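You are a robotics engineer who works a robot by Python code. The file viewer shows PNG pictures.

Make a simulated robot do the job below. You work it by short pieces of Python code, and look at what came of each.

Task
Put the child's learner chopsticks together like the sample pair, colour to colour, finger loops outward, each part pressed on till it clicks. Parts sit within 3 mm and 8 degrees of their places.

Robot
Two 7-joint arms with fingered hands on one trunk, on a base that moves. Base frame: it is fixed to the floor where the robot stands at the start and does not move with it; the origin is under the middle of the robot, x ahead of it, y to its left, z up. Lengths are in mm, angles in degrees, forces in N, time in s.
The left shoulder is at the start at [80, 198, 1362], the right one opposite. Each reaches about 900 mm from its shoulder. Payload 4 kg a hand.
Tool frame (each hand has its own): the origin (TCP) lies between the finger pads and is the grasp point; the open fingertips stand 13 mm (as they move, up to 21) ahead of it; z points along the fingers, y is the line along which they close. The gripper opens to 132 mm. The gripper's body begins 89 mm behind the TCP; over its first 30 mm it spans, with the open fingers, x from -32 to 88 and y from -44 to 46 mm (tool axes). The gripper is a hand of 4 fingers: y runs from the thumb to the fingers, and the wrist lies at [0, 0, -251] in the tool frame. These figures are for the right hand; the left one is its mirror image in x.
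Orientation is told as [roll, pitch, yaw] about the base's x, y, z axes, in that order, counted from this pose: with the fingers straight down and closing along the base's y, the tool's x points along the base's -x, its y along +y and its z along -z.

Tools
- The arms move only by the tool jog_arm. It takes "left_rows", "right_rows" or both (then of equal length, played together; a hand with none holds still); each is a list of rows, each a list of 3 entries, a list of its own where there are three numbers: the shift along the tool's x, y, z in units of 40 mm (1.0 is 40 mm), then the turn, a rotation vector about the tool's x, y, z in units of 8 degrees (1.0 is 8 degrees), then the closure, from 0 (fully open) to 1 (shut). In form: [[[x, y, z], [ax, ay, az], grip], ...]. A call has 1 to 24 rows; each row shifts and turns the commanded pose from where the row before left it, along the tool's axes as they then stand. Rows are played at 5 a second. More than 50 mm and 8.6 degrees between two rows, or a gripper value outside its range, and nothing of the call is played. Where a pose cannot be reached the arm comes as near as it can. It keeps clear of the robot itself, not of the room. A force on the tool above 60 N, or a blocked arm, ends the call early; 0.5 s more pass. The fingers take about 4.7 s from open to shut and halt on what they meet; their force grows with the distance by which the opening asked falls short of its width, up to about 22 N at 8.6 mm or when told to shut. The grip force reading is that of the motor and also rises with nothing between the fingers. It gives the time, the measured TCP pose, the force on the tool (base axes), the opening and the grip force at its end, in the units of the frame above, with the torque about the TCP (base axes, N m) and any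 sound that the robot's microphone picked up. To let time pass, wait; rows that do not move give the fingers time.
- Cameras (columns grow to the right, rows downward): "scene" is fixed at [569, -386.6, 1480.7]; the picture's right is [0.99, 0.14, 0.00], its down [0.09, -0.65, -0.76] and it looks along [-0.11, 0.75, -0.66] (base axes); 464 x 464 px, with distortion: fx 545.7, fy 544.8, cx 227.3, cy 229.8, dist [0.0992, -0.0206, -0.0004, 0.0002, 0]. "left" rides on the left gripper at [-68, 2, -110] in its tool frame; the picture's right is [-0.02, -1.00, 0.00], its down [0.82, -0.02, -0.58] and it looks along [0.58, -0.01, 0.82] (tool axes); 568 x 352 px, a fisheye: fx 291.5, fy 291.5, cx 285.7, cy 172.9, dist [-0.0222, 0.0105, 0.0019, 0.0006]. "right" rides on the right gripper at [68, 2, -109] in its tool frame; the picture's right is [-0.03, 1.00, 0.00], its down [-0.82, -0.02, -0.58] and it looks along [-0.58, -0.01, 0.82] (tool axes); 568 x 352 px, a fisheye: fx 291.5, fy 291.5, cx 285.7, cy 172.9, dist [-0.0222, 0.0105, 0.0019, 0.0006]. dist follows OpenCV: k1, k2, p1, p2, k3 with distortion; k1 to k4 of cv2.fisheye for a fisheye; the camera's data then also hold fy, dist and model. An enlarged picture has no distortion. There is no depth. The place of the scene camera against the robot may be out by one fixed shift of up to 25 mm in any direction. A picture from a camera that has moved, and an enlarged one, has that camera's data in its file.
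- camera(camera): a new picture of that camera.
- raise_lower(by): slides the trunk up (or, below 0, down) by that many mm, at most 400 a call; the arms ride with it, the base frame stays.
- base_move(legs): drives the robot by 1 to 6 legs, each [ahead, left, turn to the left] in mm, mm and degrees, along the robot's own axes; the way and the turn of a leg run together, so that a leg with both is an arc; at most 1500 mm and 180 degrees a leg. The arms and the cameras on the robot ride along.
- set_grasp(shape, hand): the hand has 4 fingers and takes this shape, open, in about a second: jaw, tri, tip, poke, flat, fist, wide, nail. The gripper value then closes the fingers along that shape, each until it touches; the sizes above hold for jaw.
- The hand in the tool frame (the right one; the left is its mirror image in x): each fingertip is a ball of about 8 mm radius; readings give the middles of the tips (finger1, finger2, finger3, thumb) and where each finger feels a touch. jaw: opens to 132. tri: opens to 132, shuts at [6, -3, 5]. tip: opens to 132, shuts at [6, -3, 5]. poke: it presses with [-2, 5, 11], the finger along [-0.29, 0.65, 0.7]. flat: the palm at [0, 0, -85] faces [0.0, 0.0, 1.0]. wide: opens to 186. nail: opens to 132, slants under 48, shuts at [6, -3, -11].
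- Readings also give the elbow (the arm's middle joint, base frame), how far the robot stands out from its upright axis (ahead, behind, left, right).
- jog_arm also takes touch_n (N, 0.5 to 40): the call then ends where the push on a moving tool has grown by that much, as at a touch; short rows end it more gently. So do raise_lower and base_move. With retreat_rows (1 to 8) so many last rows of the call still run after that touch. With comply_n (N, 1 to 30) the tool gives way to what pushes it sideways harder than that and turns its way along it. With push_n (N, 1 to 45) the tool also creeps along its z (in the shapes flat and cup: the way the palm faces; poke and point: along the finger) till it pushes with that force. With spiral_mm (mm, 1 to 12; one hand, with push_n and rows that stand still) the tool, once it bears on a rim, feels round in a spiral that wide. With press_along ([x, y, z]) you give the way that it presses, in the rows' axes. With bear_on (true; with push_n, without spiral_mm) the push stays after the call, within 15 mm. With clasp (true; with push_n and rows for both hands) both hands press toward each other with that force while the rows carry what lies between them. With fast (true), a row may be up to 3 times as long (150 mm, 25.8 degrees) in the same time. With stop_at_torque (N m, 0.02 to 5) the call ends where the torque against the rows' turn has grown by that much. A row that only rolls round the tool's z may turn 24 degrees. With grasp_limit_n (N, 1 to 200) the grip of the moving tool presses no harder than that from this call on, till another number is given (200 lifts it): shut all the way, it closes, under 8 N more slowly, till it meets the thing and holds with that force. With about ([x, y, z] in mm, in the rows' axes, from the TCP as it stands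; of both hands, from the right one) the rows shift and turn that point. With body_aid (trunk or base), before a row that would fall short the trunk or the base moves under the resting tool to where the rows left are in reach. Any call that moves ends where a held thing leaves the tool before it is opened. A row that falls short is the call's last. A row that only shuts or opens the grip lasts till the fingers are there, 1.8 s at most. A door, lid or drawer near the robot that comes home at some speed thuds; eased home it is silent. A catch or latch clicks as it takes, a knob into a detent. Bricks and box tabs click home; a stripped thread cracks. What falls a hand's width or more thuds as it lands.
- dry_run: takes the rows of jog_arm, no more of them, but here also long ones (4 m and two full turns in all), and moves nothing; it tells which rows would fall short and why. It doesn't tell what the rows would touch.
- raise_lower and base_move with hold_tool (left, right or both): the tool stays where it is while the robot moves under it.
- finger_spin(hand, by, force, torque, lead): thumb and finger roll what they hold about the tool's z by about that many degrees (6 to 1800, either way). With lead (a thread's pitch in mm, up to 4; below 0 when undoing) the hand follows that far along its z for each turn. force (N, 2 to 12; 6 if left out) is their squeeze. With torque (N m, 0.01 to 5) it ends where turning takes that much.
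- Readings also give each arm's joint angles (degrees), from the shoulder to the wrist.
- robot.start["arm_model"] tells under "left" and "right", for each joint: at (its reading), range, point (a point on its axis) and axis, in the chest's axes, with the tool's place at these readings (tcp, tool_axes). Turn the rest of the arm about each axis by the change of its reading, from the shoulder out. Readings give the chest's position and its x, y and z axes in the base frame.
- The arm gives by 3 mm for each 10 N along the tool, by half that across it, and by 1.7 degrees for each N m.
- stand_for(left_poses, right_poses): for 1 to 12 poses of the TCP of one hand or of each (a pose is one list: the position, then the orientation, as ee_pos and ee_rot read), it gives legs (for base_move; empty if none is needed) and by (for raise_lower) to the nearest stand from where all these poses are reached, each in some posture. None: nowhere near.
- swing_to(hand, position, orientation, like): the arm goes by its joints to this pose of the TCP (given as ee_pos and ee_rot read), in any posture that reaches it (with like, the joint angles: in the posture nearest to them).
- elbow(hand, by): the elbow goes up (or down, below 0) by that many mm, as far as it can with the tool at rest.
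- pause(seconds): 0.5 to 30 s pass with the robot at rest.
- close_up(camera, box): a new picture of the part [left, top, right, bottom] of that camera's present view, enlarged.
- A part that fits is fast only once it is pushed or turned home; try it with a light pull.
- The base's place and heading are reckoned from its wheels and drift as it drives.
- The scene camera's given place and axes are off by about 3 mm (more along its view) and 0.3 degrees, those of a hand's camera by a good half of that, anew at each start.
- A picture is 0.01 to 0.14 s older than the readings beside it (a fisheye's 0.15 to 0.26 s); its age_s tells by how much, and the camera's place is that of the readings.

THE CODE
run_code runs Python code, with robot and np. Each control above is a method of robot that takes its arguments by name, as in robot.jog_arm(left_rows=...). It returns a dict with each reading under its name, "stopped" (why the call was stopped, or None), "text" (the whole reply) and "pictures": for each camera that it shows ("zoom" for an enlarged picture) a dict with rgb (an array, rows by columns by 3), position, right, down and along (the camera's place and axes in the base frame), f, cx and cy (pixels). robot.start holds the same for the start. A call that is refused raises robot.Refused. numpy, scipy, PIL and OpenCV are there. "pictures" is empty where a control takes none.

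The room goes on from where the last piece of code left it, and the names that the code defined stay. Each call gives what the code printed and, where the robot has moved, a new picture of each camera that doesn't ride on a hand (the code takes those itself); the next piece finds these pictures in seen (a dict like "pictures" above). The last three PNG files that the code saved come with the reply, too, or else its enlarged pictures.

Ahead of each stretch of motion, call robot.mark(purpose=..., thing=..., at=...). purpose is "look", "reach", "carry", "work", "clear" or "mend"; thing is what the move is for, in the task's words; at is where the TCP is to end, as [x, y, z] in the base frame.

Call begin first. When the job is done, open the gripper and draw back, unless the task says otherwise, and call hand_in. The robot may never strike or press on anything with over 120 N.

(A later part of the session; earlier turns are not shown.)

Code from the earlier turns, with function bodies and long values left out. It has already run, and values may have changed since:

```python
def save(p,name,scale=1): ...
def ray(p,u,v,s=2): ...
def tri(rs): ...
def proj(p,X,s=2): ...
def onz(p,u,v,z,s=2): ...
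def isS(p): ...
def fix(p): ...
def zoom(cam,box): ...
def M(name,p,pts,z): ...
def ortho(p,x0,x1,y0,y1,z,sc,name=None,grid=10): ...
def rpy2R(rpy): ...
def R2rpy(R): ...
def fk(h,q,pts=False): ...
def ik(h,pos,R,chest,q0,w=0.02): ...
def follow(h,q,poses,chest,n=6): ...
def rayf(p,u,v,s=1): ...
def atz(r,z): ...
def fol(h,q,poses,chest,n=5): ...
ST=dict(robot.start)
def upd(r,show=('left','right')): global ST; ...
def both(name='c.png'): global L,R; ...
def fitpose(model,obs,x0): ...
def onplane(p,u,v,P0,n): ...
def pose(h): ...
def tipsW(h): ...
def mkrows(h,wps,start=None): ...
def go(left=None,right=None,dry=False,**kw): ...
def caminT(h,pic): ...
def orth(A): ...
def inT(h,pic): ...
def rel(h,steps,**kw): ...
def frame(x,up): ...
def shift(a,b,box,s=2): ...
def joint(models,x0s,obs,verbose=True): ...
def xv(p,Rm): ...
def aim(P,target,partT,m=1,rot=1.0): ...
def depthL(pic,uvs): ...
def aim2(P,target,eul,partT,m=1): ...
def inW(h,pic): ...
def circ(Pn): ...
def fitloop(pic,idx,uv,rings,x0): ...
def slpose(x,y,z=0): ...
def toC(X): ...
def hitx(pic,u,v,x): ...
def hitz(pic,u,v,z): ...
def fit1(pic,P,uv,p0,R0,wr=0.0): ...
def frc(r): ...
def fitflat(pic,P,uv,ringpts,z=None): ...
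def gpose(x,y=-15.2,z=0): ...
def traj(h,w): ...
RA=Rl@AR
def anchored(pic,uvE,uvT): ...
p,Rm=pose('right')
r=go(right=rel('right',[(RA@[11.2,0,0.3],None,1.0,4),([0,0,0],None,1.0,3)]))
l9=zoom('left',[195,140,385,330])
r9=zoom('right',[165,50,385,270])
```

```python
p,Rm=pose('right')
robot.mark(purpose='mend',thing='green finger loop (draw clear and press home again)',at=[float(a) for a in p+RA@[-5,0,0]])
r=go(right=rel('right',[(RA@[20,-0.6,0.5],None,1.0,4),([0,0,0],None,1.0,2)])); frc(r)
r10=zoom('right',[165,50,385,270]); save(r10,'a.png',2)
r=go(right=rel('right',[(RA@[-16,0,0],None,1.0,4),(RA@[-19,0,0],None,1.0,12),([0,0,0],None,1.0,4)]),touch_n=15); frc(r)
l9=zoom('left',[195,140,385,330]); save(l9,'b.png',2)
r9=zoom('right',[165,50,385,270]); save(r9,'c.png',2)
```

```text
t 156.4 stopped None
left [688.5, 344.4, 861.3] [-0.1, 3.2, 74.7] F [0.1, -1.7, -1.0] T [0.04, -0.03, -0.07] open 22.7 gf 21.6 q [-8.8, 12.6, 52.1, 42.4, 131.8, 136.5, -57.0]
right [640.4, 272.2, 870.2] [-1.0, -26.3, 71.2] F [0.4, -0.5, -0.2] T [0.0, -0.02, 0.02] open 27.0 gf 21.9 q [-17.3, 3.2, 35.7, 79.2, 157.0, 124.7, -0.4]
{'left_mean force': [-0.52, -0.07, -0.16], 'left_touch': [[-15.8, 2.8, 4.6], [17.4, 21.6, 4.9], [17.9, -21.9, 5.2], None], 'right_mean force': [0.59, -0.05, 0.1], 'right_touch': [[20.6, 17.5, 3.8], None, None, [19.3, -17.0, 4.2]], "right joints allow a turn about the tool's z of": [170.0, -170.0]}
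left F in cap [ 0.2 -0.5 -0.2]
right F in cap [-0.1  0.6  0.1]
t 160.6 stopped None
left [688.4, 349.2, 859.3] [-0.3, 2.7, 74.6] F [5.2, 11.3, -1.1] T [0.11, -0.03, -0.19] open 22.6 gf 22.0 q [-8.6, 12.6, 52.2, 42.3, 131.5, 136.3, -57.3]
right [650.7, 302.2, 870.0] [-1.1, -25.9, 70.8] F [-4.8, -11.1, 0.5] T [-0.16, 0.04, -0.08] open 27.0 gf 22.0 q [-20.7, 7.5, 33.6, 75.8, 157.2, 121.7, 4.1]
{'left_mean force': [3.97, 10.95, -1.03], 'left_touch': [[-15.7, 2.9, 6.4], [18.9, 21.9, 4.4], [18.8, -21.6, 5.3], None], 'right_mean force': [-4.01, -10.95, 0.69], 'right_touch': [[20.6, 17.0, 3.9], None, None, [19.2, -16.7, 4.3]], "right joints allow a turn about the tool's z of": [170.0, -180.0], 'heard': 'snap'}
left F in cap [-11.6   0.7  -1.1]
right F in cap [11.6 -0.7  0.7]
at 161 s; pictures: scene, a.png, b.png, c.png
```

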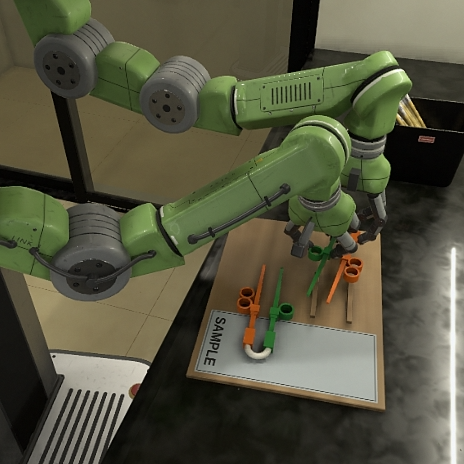

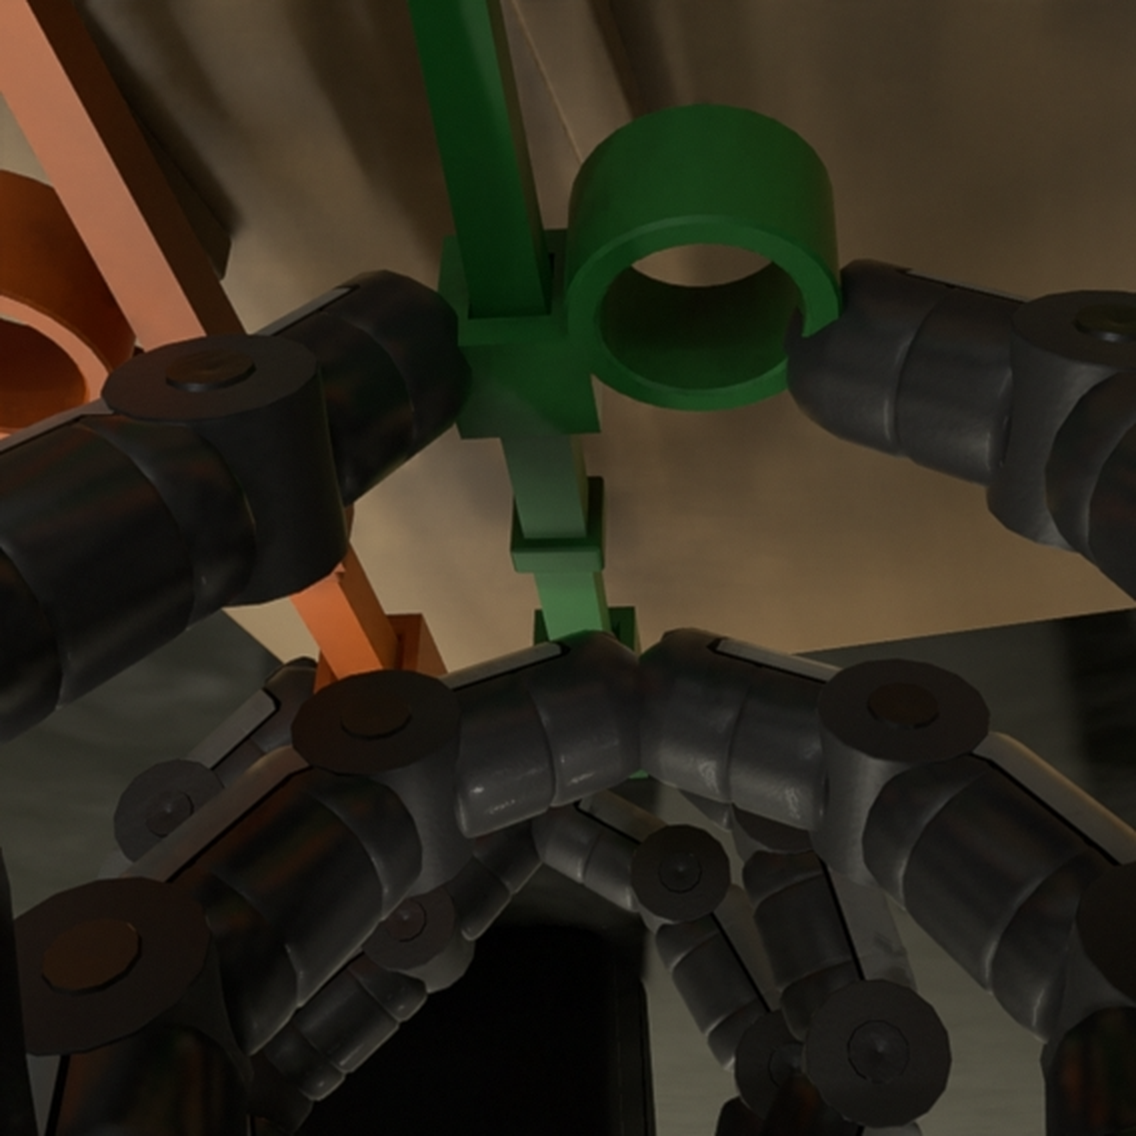

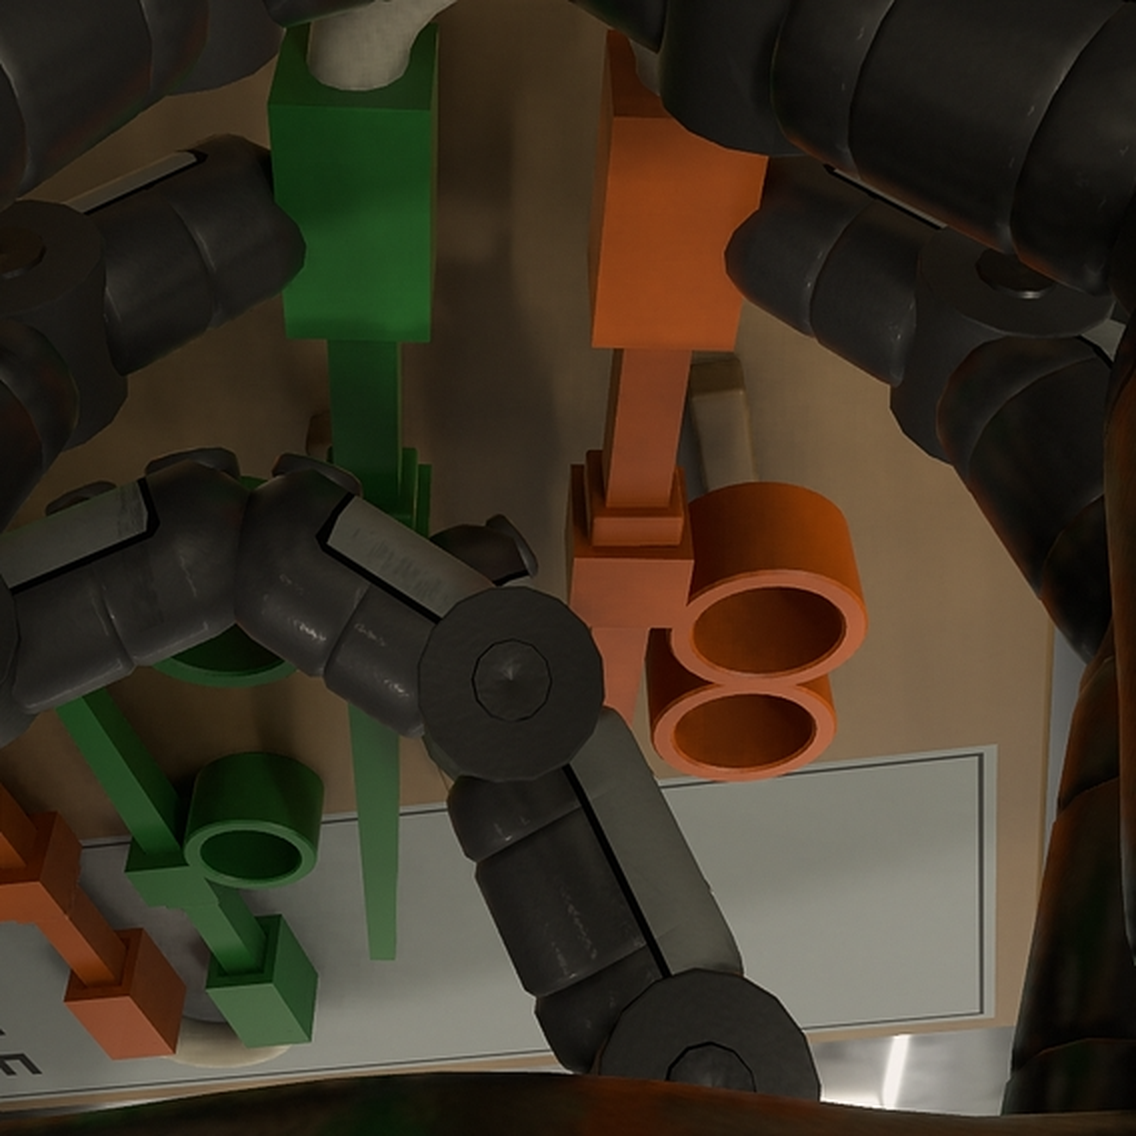

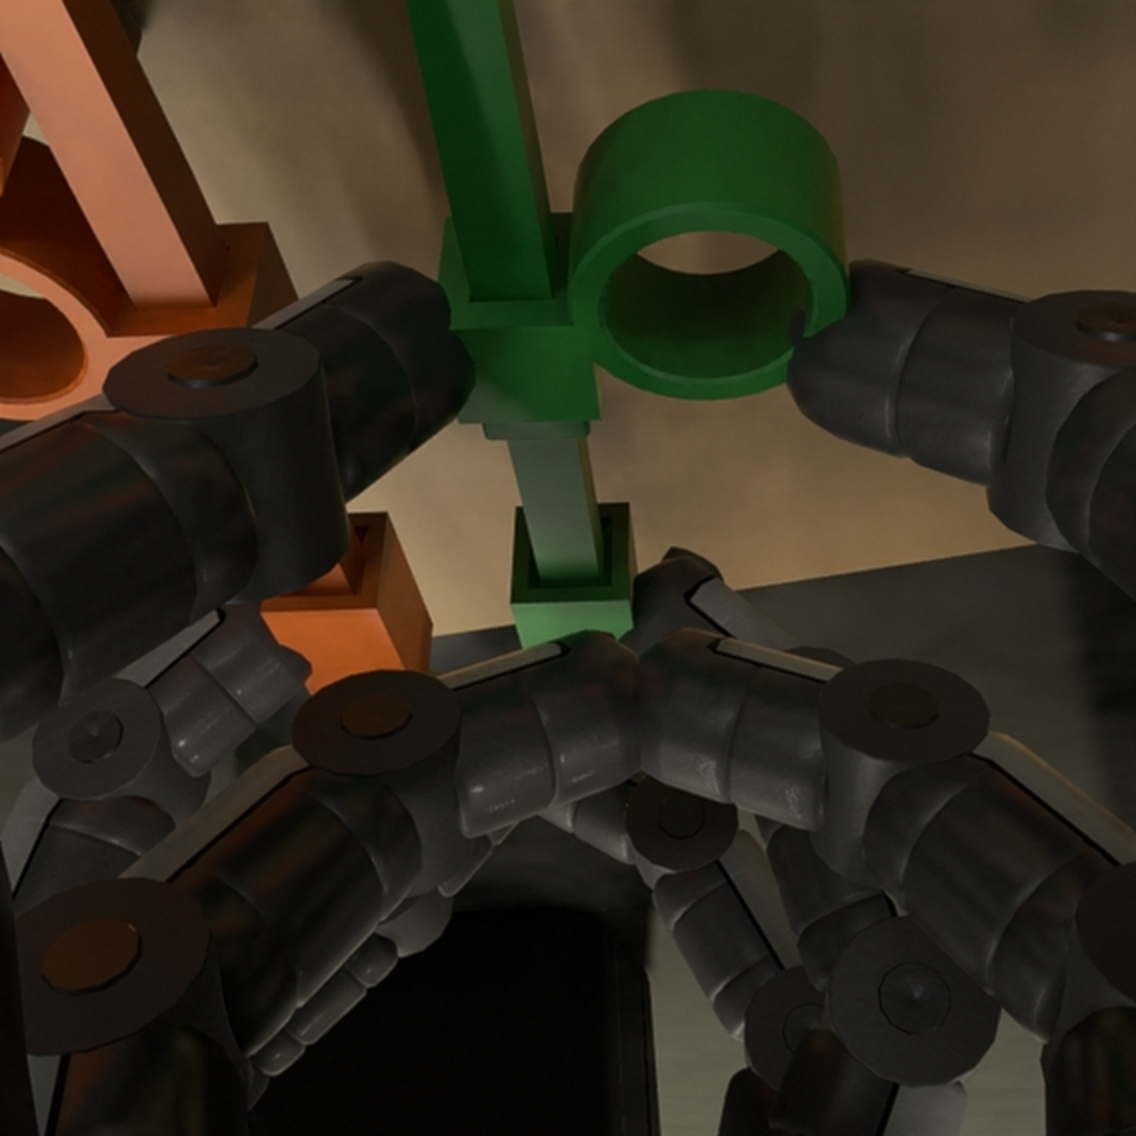

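```python
p,Rm=pose('right')
robot.mark(purpose='work',thing='green finger loop (light pull to check)',at=[float(a) for a in p+RA@[8,0,0]])
r=go(right=rel('right',[(RA@[9,0,0],None,1.0,3),(RA@[3,0,0],None,1.0,3),([0,0,0],None,1.0,3)])); frc(r)
l9=zoom('left',[195,140,385,330]); save(l9,'b.png',2)
r9=zoom('right',[165,50,385,270]); save(r9,'c.png',2)
```

```text
t 162.5 stopped None
left [686.2, 343.7, 861.1] [-0.2, 3.3, 74.7] F [-1.9, -3.0, -0.5] T [0.02, -0.03, 0.06] open 22.7 gf 21.7 q [-8.9, 12.4, 52.2, 42.5, 131.9, 136.7, -56.8]
right [646.9, 293.6, 870.4] [-1.1, -26.5, 71.1] F [2.5, 3.0, -0.8] T [0.04, -0.03, -0.04] open 27.0 gf 22.3 q [-19.5, 6.2, 34.1, 77.0, 157.7, 122.2, 2.7]
{'left_mean force': [-2.39, -3.41, 0.08], 'left_touch': [None, [18.3, 22.6, 5.2], [18.1, -21.9, 4.6], None], 'right_mean force': [2.35, 3.13, -0.68], 'right_touch': [[20.8, 17.0, 4.9], None, None, [18.8, -17.1, 4.1]], "right joints allow a turn about the tool's z of": [170.0, -170.0]}
left F in cap [ 4.  -1.3  0.1]
right F in cap [-3.7  1.4 -0.7]
at 163 s; pictures: scene, b.png, c.png
```

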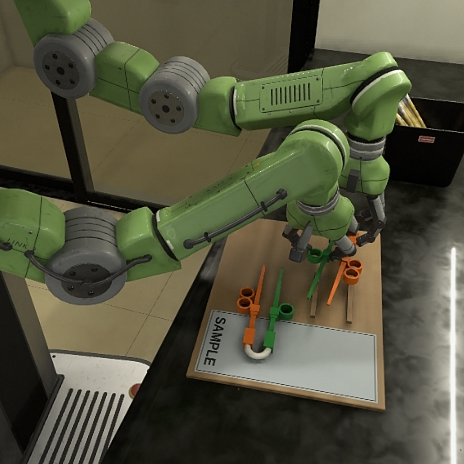

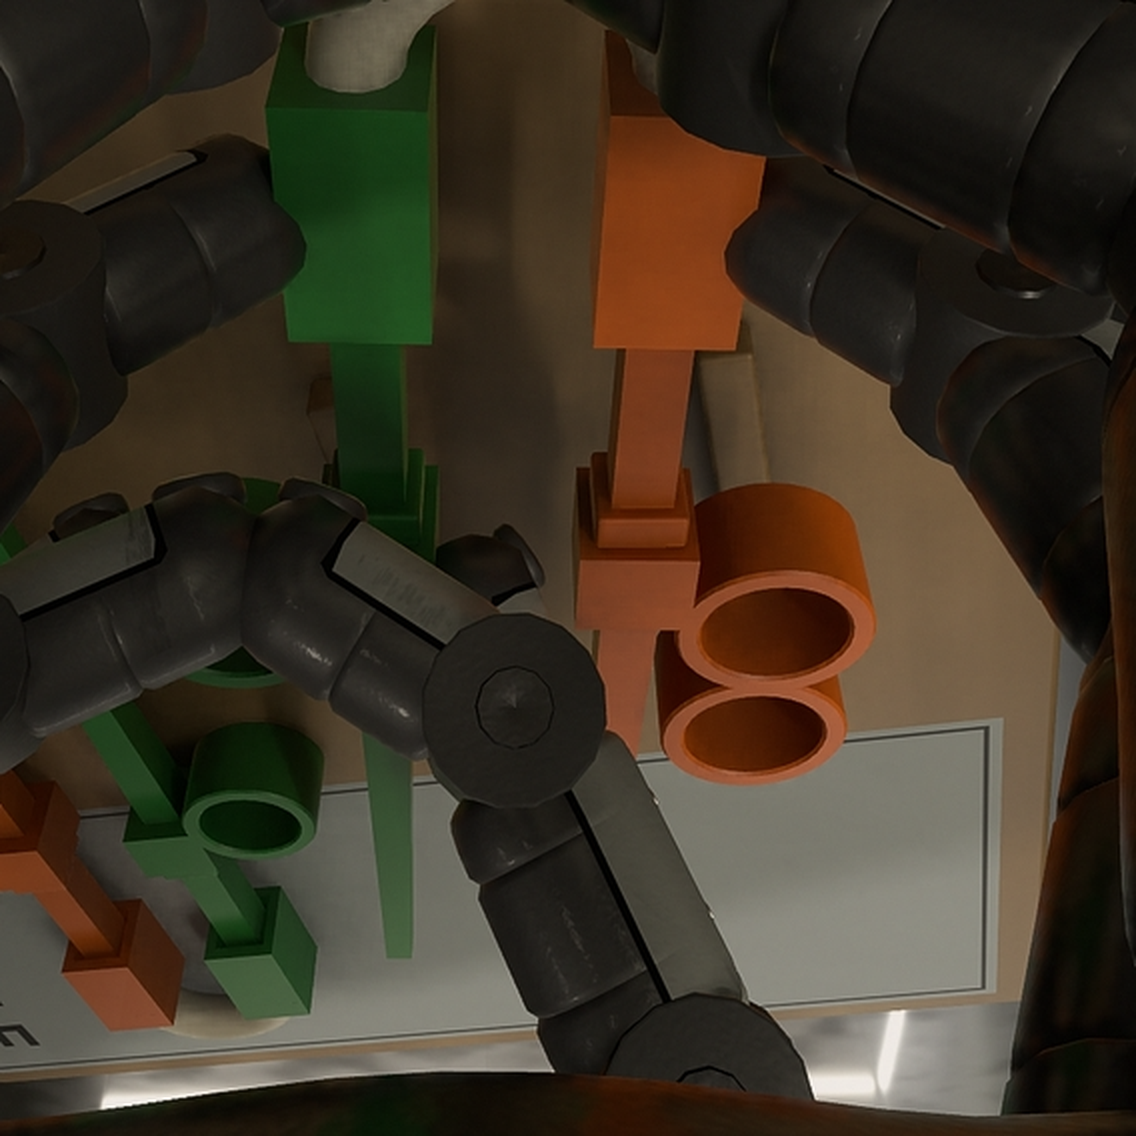

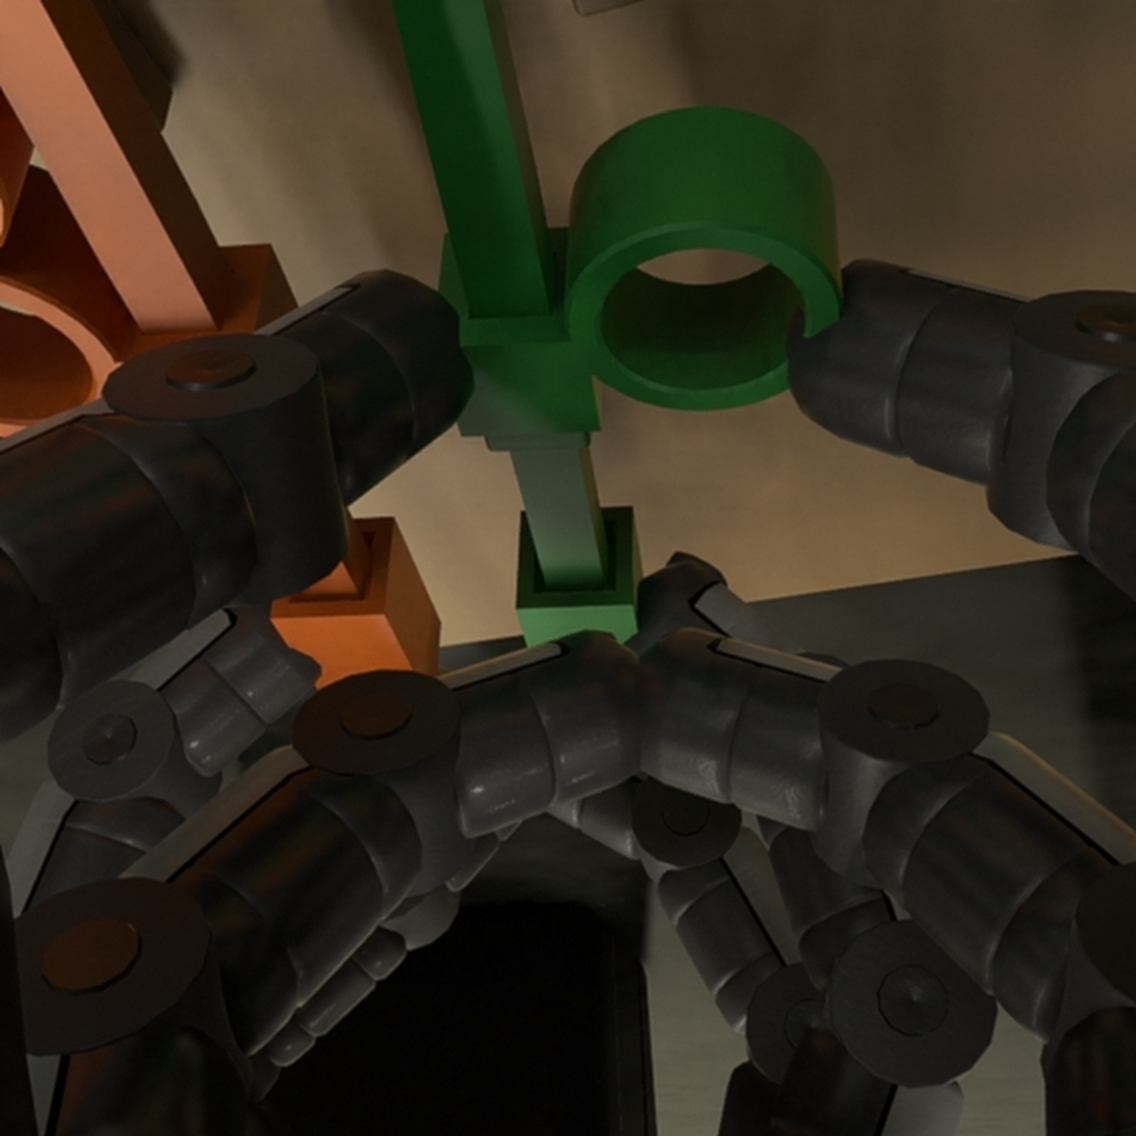

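```python
p,Rm=pose('right')
robot.mark(purpose='clear',thing='green finger loop',at=[560.,-40.,960.])
r=go(right=rel('right',[(RA@[-3.2,0.2,-0.3],None,1.0,1),([0,0,0],None,0.76,1),([0,0,0],None,0.76,1)])); frc(r); print(ST['right_fingertips'])
r9=zoom('right',[165,50,385,270]); save(r9,'c.png',2)
```

```text
t 163.4 stopped None
left [687.9, 344.6, 861.7] [-0.3, 3.1, 74.8] F [-0.1, 0.1, -0.4] T [0.04, 0.01, 0.03] open 22.7 gf 22.6 q [-8.9, 12.5, 52.2, 42.4, 131.8, 136.5, -56.9]
right [648.6, 295.7, 870.4] [-1.1, -26.3, 71.2] F [0.2, -1.4, 0.0] T [-0.03, 0.02, 0.02] open 30.5 gf 0.0 q [-19.9, 6.8, 33.9, 76.5, 157.6, 122.0, 3.0]
{'left_mean force': [0.38, 1.11, -0.56], 'left_touch': [None, [17.9, 21.5, 5.3], [18.0, -21.9, 5.0], None], 'right_mean force': [-0.16, -1.17, -0.04], 'right_touch': [None, None, None, [19.3, -22.4, 4.7]], "right joints allow a turn about the tool's z of": [170.0, -170.0]}
left F in cap [-1.2  0.1 -0.6]
right F in cap [ 1.2  0.2 -0. ]
[[18.2, 24.2, 3.3], [-18.1, 8.1, 0.4], [-18.2, -7.6, 0.3], [19.3, -24.6, 5.2]]
at 163 s; pictures: scene, c.png
```

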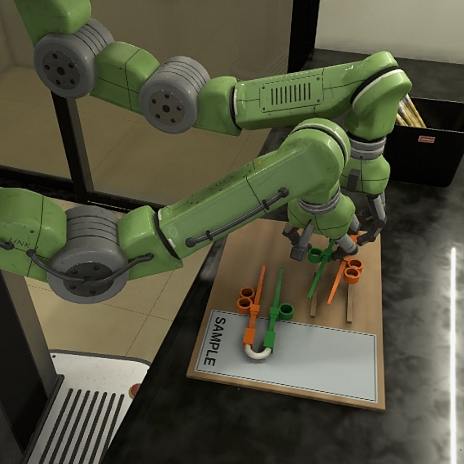

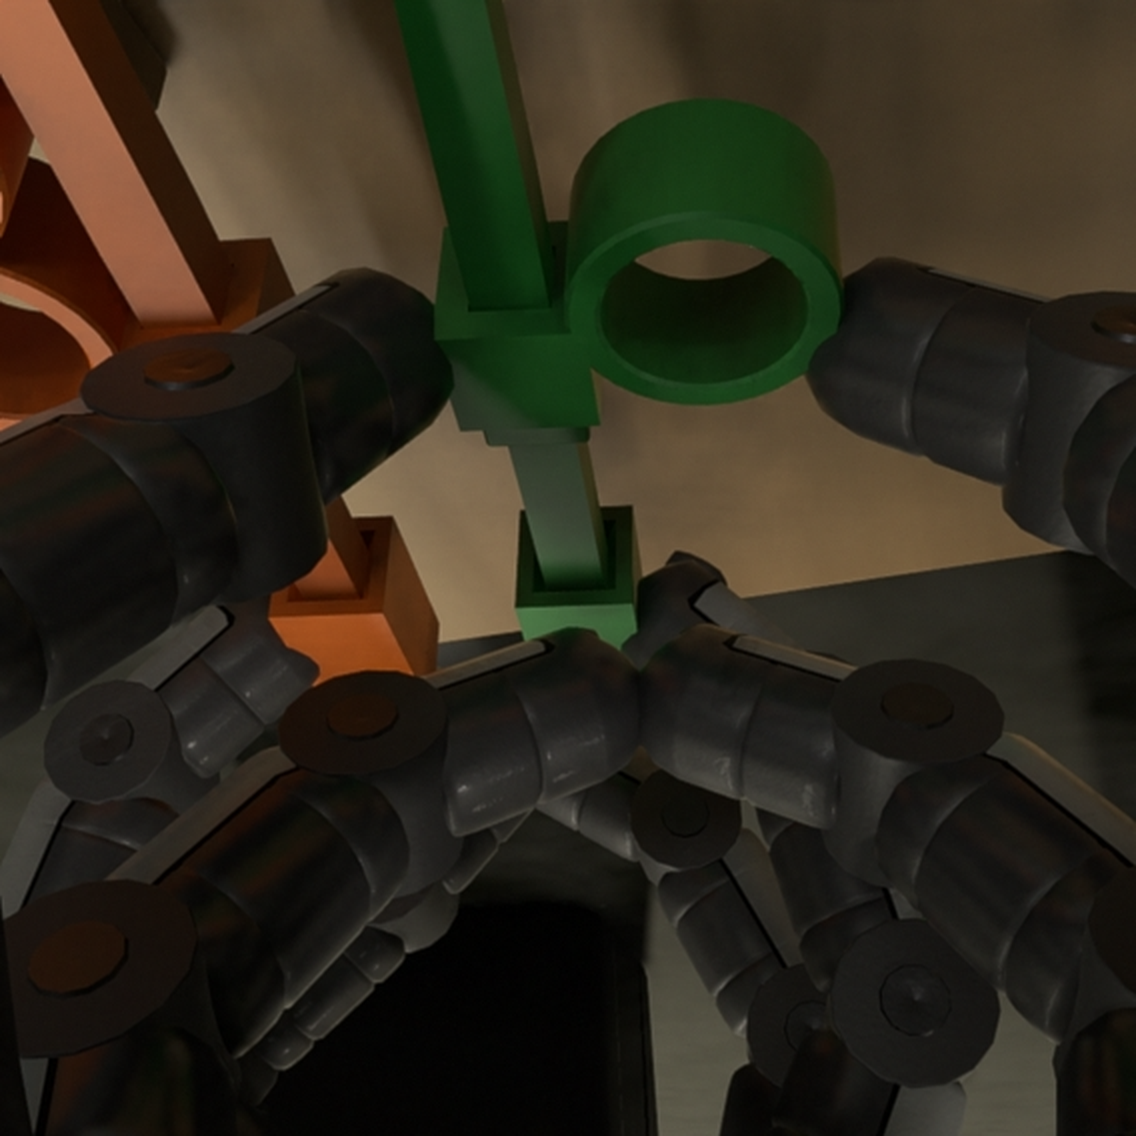

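```python
r=go(right=rel('right',[(RA@[0.3,0.2,1.0],None,0.735,1),(RA@[0,0,3],None,0.735,1),(RA@[1,0,10],None,None,1),(RA@[10,0,30],None,None,2)])); frc(r)
l9=zoom('left',[195,140,385,330]); save(l9,'b.png',2)
s9=zoom('scene',[180,200,400,420]); save(s9,'a.png',2)
print(robot.start['right_ee_pos'],robot.start['right_ee_rot'],robot.start['left_ee_pos'])
p,Rm=pose('right'); pl,Rl=pose('left')
wr=[(p+[-12,-28,14],None,0.735,1),([410,-50,960],None,0.6,10),([402,-61,961],None,None,1)]
wl=[(None,None,1.0,3),([690,344,856],[0,3.1,25],None,7),([691,343,840],[0,3.1,0],None,4),(None,None,None,3)]
go(left=wl,right=wr,dry=True)
```

```text
t 164.9 stopped None
left [687.8, 344.5, 861.6] [-0.2, 3.2, 74.8] F [-0.1, 0.0, -1.3] T [0.05, 0.0, 0.05] open 22.7 gf 22.6 q [-8.9, 12.5, 52.2, 42.4, 131.8, 136.6, -56.9]
right [645.9, 285.7, 914.7] [-1.1, -26.4, 71.2] F [0.2, -0.3, -0.9] T [0.03, 0.02, 0.0] open 33.6 gf 0.1 q [-18.6, 6.2, 39.8, 77.5, 152.1, 132.3, -2.3]
{'left_touch': [None, [17.9, 21.5, 5.2], [18.1, -23.2, 5.1], None], "right joints allow a turn about the tool's z of": [180.0, -170.0]}
left F in cap [ 0.  -0.1 -1.3]
right F in cap [ 0.2  0.3 -0.9]
[316.9, -34.7, 1021.7] [0.0, 0.0, 0.0] [402.8, 343.1, 1020.0]
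right hand would fall short: row 7, 8, 9, 10, 11, 12 (row 7: the arm would meet the robot's body; short by 26.0 mm and 0.0 degrees; the last pose is in reach with the trunk moved by 150.0 mm; with body_aid the robot looks for a place from which the rows are in reach)
left fingertips at the last pose, as now bent (base frame): [[709.0, 349.0, 837.0], [673.0, 369.0, 835.0], [673.0, 315.0, 835.0], [710.0, 338.0, 838.0]]
right fingertips at the last pose, as now bent (base frame): [[375.0, -68.0, 949.0], [386.0, -37.0, 965.0], [431.0, -53.0, 966.0], [423.0, -85.0, 950.0]]
at 165 s; pictures: scene, b.png, a.png
```

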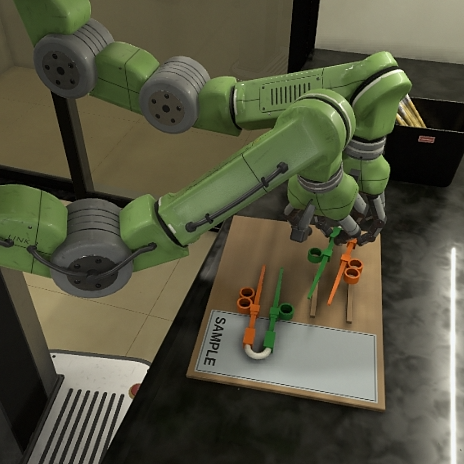

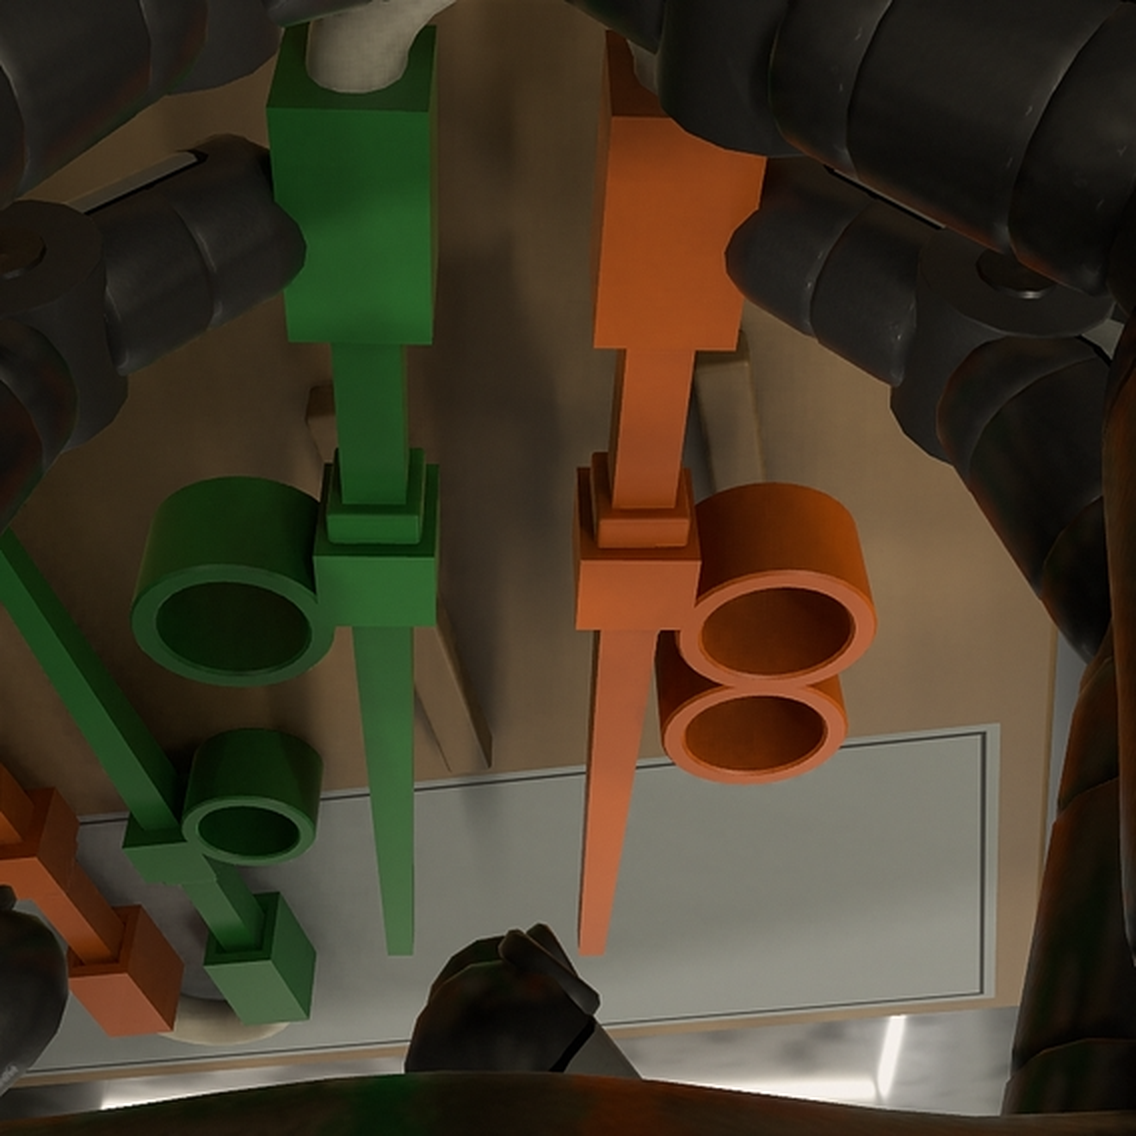

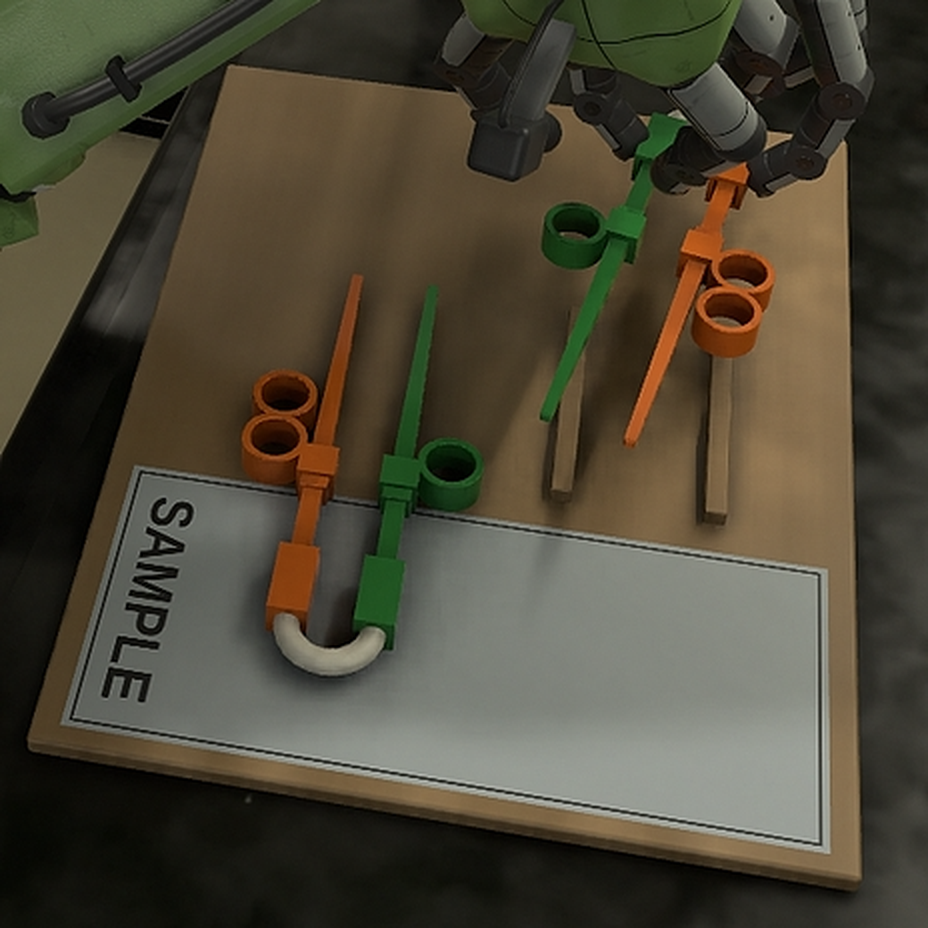

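```python
print([np.round(onz(s9,u,v,815),0) for u,v in [(228,66),(845,140),(860,878),(28,738),(358,278),(433,288),(575,310)]])
for tgt,rot in [([440,-30,990],[0,0,30]),([440,-30,990],[0,0,70]),([470,0,980],[0,-10,60]),([480,60,980],[0,0,70])]:
    print(tgt,rot)
    wr=[(p+[-12,-28,14],None,0.735,1),(tgt,rot,0.6,11)]
    go(right=wr,dry=True)
```

```text
[array([487., 411., 815.]), array([757., 399., 815.]), array([737.,  39., 815.]), array([467.,  53., 815.]), array([556., 285., 815.]), array([587., 284., 815.]), array([643., 279., 815.])]
[440, -30, 990] [0, 0, 30]
right hand would fall short: row 8, 9, 10, 11, 12 (row 8: joint 3, 6 at its end (1 is at the shoulder); short by 21.0 mm and 3.0 degrees; the last pose is in reach with the trunk moved by 150.0 mm; with body_aid the robot looks for a place from which the rows are in reach)
right fingertips at the last pose, as now bent (base frame): [[413.0, -19.0, 986.0], [444.0, -1.0, 986.0], [469.0, -43.0, 986.0], [438.0, -63.0, 986.0]]
[440, -30, 990] [0, 0, 70]
right hand would fall short: row 7, 8, 9, 10, 11, 12 (row 7: joint 3, 6 at its end (1 is at the shoulder); short by 5.0 mm and 0.0 degrees; the last pose is in reach with the trunk moved by 150.0 mm; with body_aid the robot looks for a place from which the rows are in reach)
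right fingertips at the last pose, as now bent (base frame): [[411.0, -40.0, 986.0], [424.0, -6.0, 986.0], [469.0, -22.0, 986.0], [459.0, -58.0, 986.0]]
[470, 0, 980] [0, -10, 60]
right hand would fall short: row 9, 10, 11, 12 (row 9: joint 3, 6 at its end (1 is at the shoulder); short by 9.0 mm and 1.0 degrees; the last pose is in reach with the trunk moved by 150.0 mm; with body_aid the robot looks for a place from which the rows are in reach)
right fingertips at the last pose, as now bent (base frame): [[441.0, -3.0, 973.0], [459.0, 27.0, 979.0], [501.0, 3.0, 979.0], [484.0, -29.0, 973.0]]
[480, 60, 980] [0, 0, 70]
right hand would fall short: row 9, 10, 11, 12 (row 9: joint 3, 6 at its end (1 is at the shoulder); short by 26.0 mm and 3.0 degrees; the last pose is in reach with the trunk moved by 100.0 mm; with body_aid the robot looks for a place from which the rows are in reach)
right fingertips at the last pose, as now bent (base frame): [[451.0, 51.0, 976.0], [464.0, 84.0, 976.0], [509.0, 68.0, 976.0], [499.0, 32.0, 976.0]]
at 165 s; pictures: scene
```

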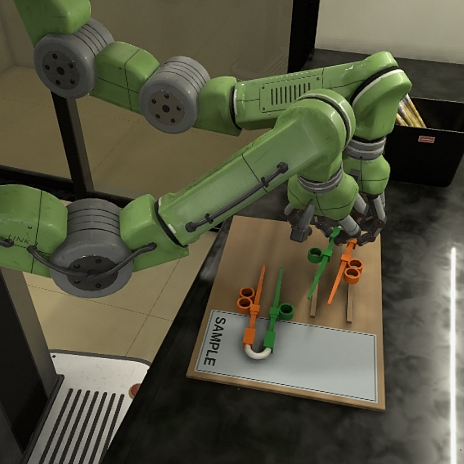

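```python
for tgt,rot in [([570,20,950],[0,-35,10]),([560,40,940],[0,-30,30]),([620,-100,930],None)]:
    print(tgt,rot)
    wr=[(p+[-8,-28,10],None,0.735,1),(tgt,rot,0.6,10)]
    go(right=wr,dry=True)
```

```text
[570, 20, 950] [0, -35, 10]
every row is in reach
right fingertips at the last pose, as now bent (base frame): [[554.0, 42.0, 936.0], [584.0, 46.0, 957.0], [592.0, -1.0, 957.0], [563.0, -9.0, 936.0]]
[560, 40, 940] [0, -30, 30]
every row is in reach
right fingertips at the last pose, as now bent (base frame): [[537.0, 54.0, 927.0], [564.0, 69.0, 945.0], [588.0, 28.0, 945.0], [561.0, 10.0, 927.0]]
[620, -100, 930] None
every row is in reach
right fingertips at the last pose, as now bent (base frame): [[593.0, -105.0, 918.0], [604.0, -75.0, 934.0], [649.0, -91.0, 935.0], [640.0, -123.0, 918.0]]
at 165 s; pictures: scene
```

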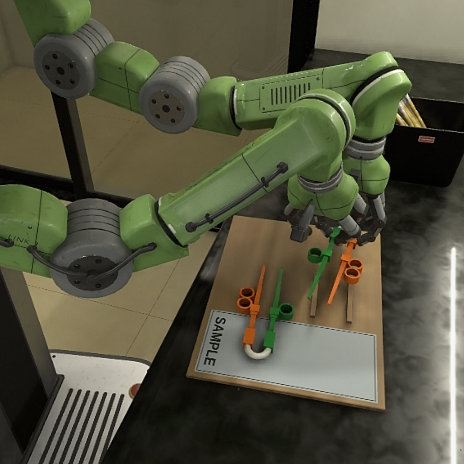

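```python
robot.mark(purpose='carry',thing="assembled learner chopsticks onto the board",at=[695.,342.,832.])
wr=[(p+[-8,-28,10],None,0.735,1),([574,32,949],[0,-34.5,13],0.0,9),([570,20,950],[0,-35,10],0.0,1)]
wl=[(None,None,1.0,3),([692,343,857],[0,3.1,28],None,7),([695,342,841],[0,3.1,0],None,4),(None,None,None,3)]
r=go(left=wl,right=wr)
l9=zoom('left',[195,140,385,330]); save(l9,'b.png',2)
s9=zoom('scene',[220,160,400,340]); save(s9,'a.png',2)
```

```text
t 168.4 stopped None
left [694.2, 342.2, 840.7] [0.3, 3.0, -0.1] F [-0.5, -0.2, -0.4] T [-0.02, 0.01, 0.01] open 22.7 gf 22.5 q [-10.2, 17.1, 55.2, 26.2, 135.4, 126.8, -124.8]
right [568.9, 20.8, 951.7] [-0.2, -34.8, 10.1] F [0.4, -0.2, 0.2] T [-0.01, 0.02, 0.0] open 130.4 gf 0.0 q [10.5, -25.9, 42.4, 120.8, 144.4, 130.5, 28.3]
{'left_mean force': [0.12, 0.09, -0.14], 'left_touch': [None, [18.2, 22.0, 4.8], [17.8, -22.2, 5.2], None], 'right_mean force': [0.4, 0.1, 0.19], "left joints allow a turn about the tool's z of": [50.0, -310.0], "right joints allow a turn about the tool's z of": [150.0, -150.0]}
at 168 s; pictures: scene, b.png, a.png
```

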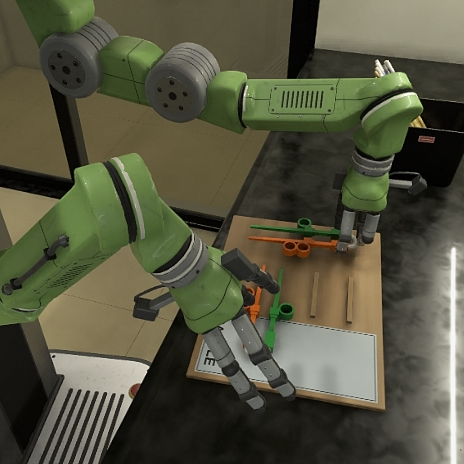

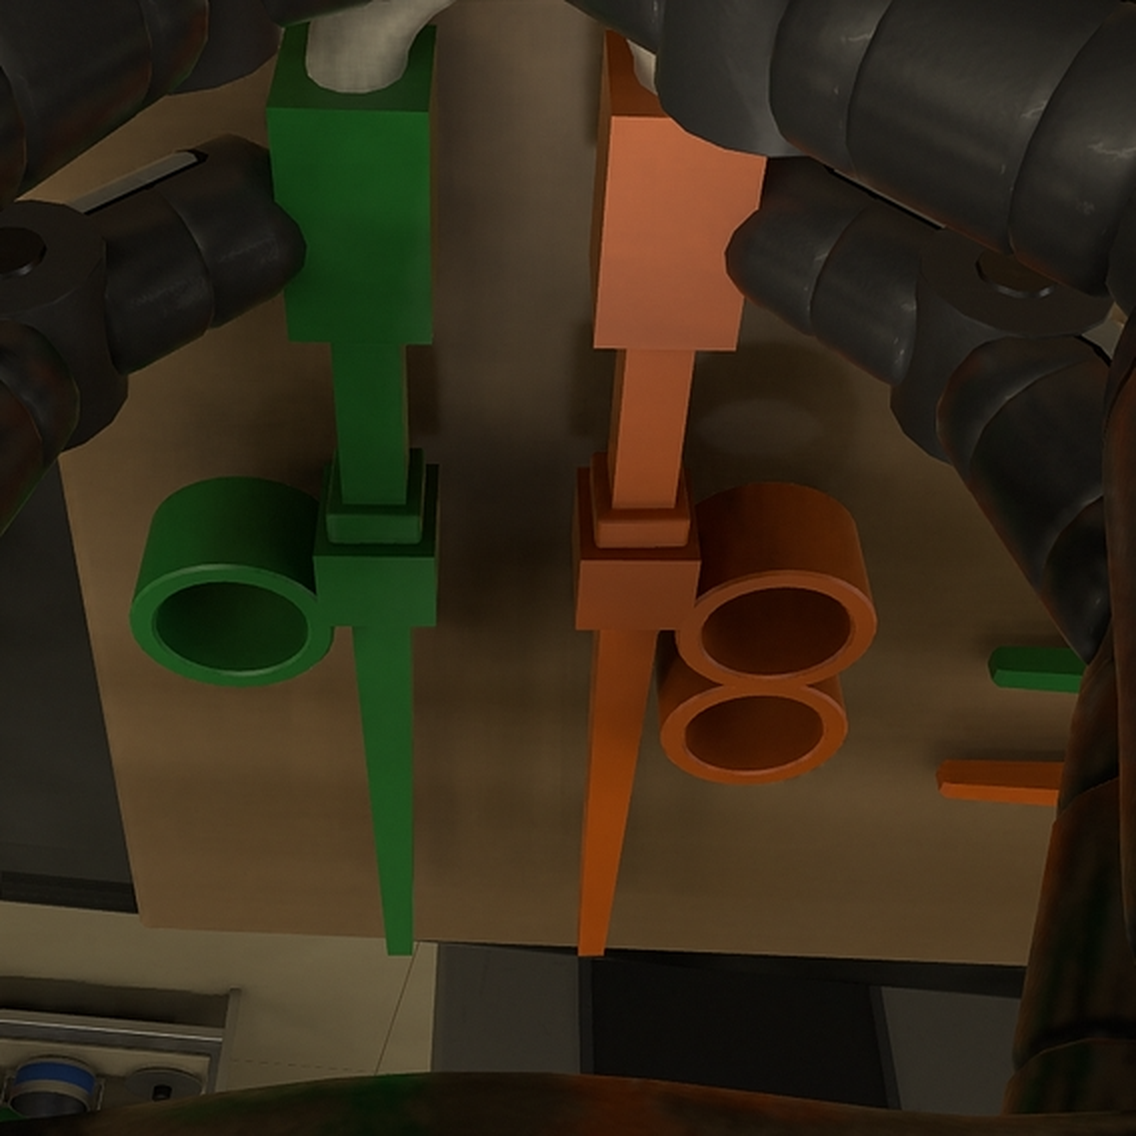

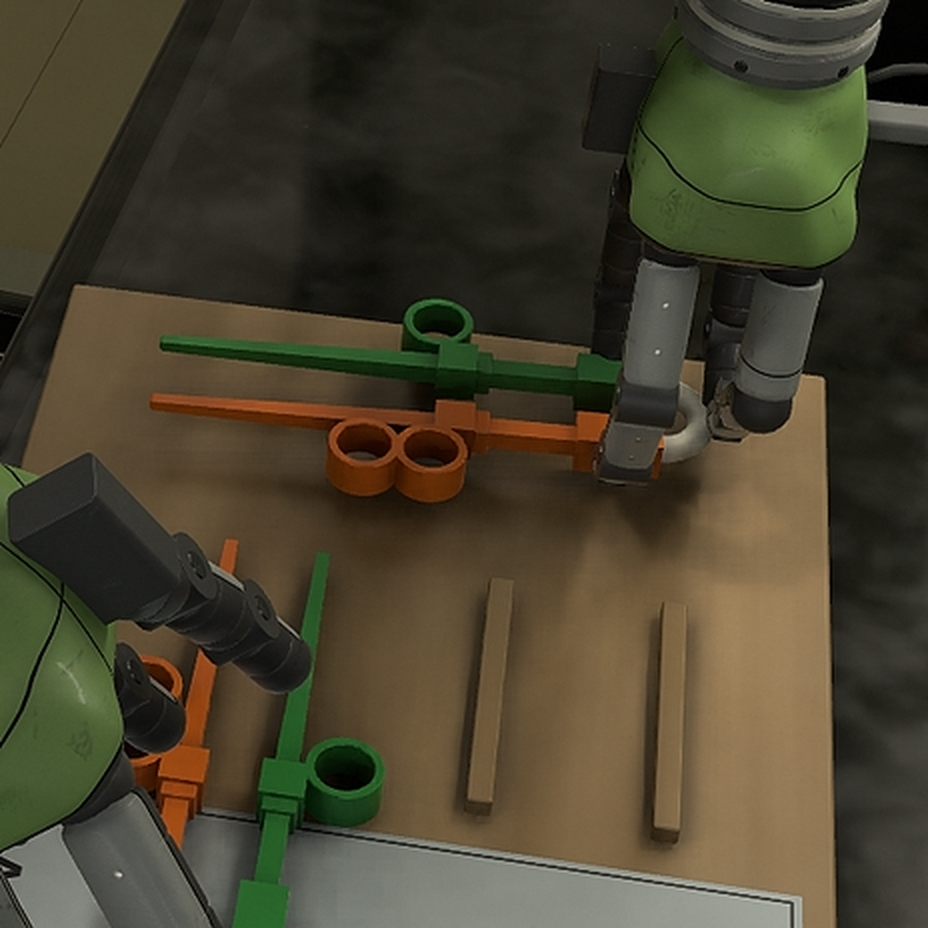

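```python
r=go(left=rel('left',[([0,-1,-4],None,1.0,1),([0,0,-10],None,None,8)]),touch_n=1.8)
l9=zoom('left',[195,140,385,330]); save(l9,'b.png',2)
s9=zoom('scene',[240,180,380,320]); save(s9,'a.png',2)
```

```text
t 170.5 stopped stopped in row 8 (left hand): the force on the tool changed by as much as was asked; the commanded pose now lies on the row's line, as far along as the tool got
left [694.9, 340.0, 830.7] [0.2, 3.0, 0.0] F [0.0, -0.2, 0.4] T [0.01, -0.04, 0.02] open 22.7 gf 22.2 q [-10.5, 17.5, 53.2, 26.7, 136.5, 125.0, -123.3]
right [569.2, 20.8, 951.6] [-0.2, -34.8, 10.1] F [0.1, 0.0, -0.1] T [0.02, 0.0, -0.01] open 130.4 gf 0.0 q [10.5, -25.9, 42.3, 120.8, 144.4, 130.5, 28.3]
{'left_touch': [None, [17.6, 22.0, 4.3], [18.9, -22.1, 4.4], None], "left joints allow a turn about the tool's z of": [50.0, -310.0], 'stopped in row 8 (left hand)': "the force on the tool changed by as much as was asked; the commanded pose now lies on the row's line, as far along as the tool got"}
at 171 s; pictures: scene, b.png, a.png
```

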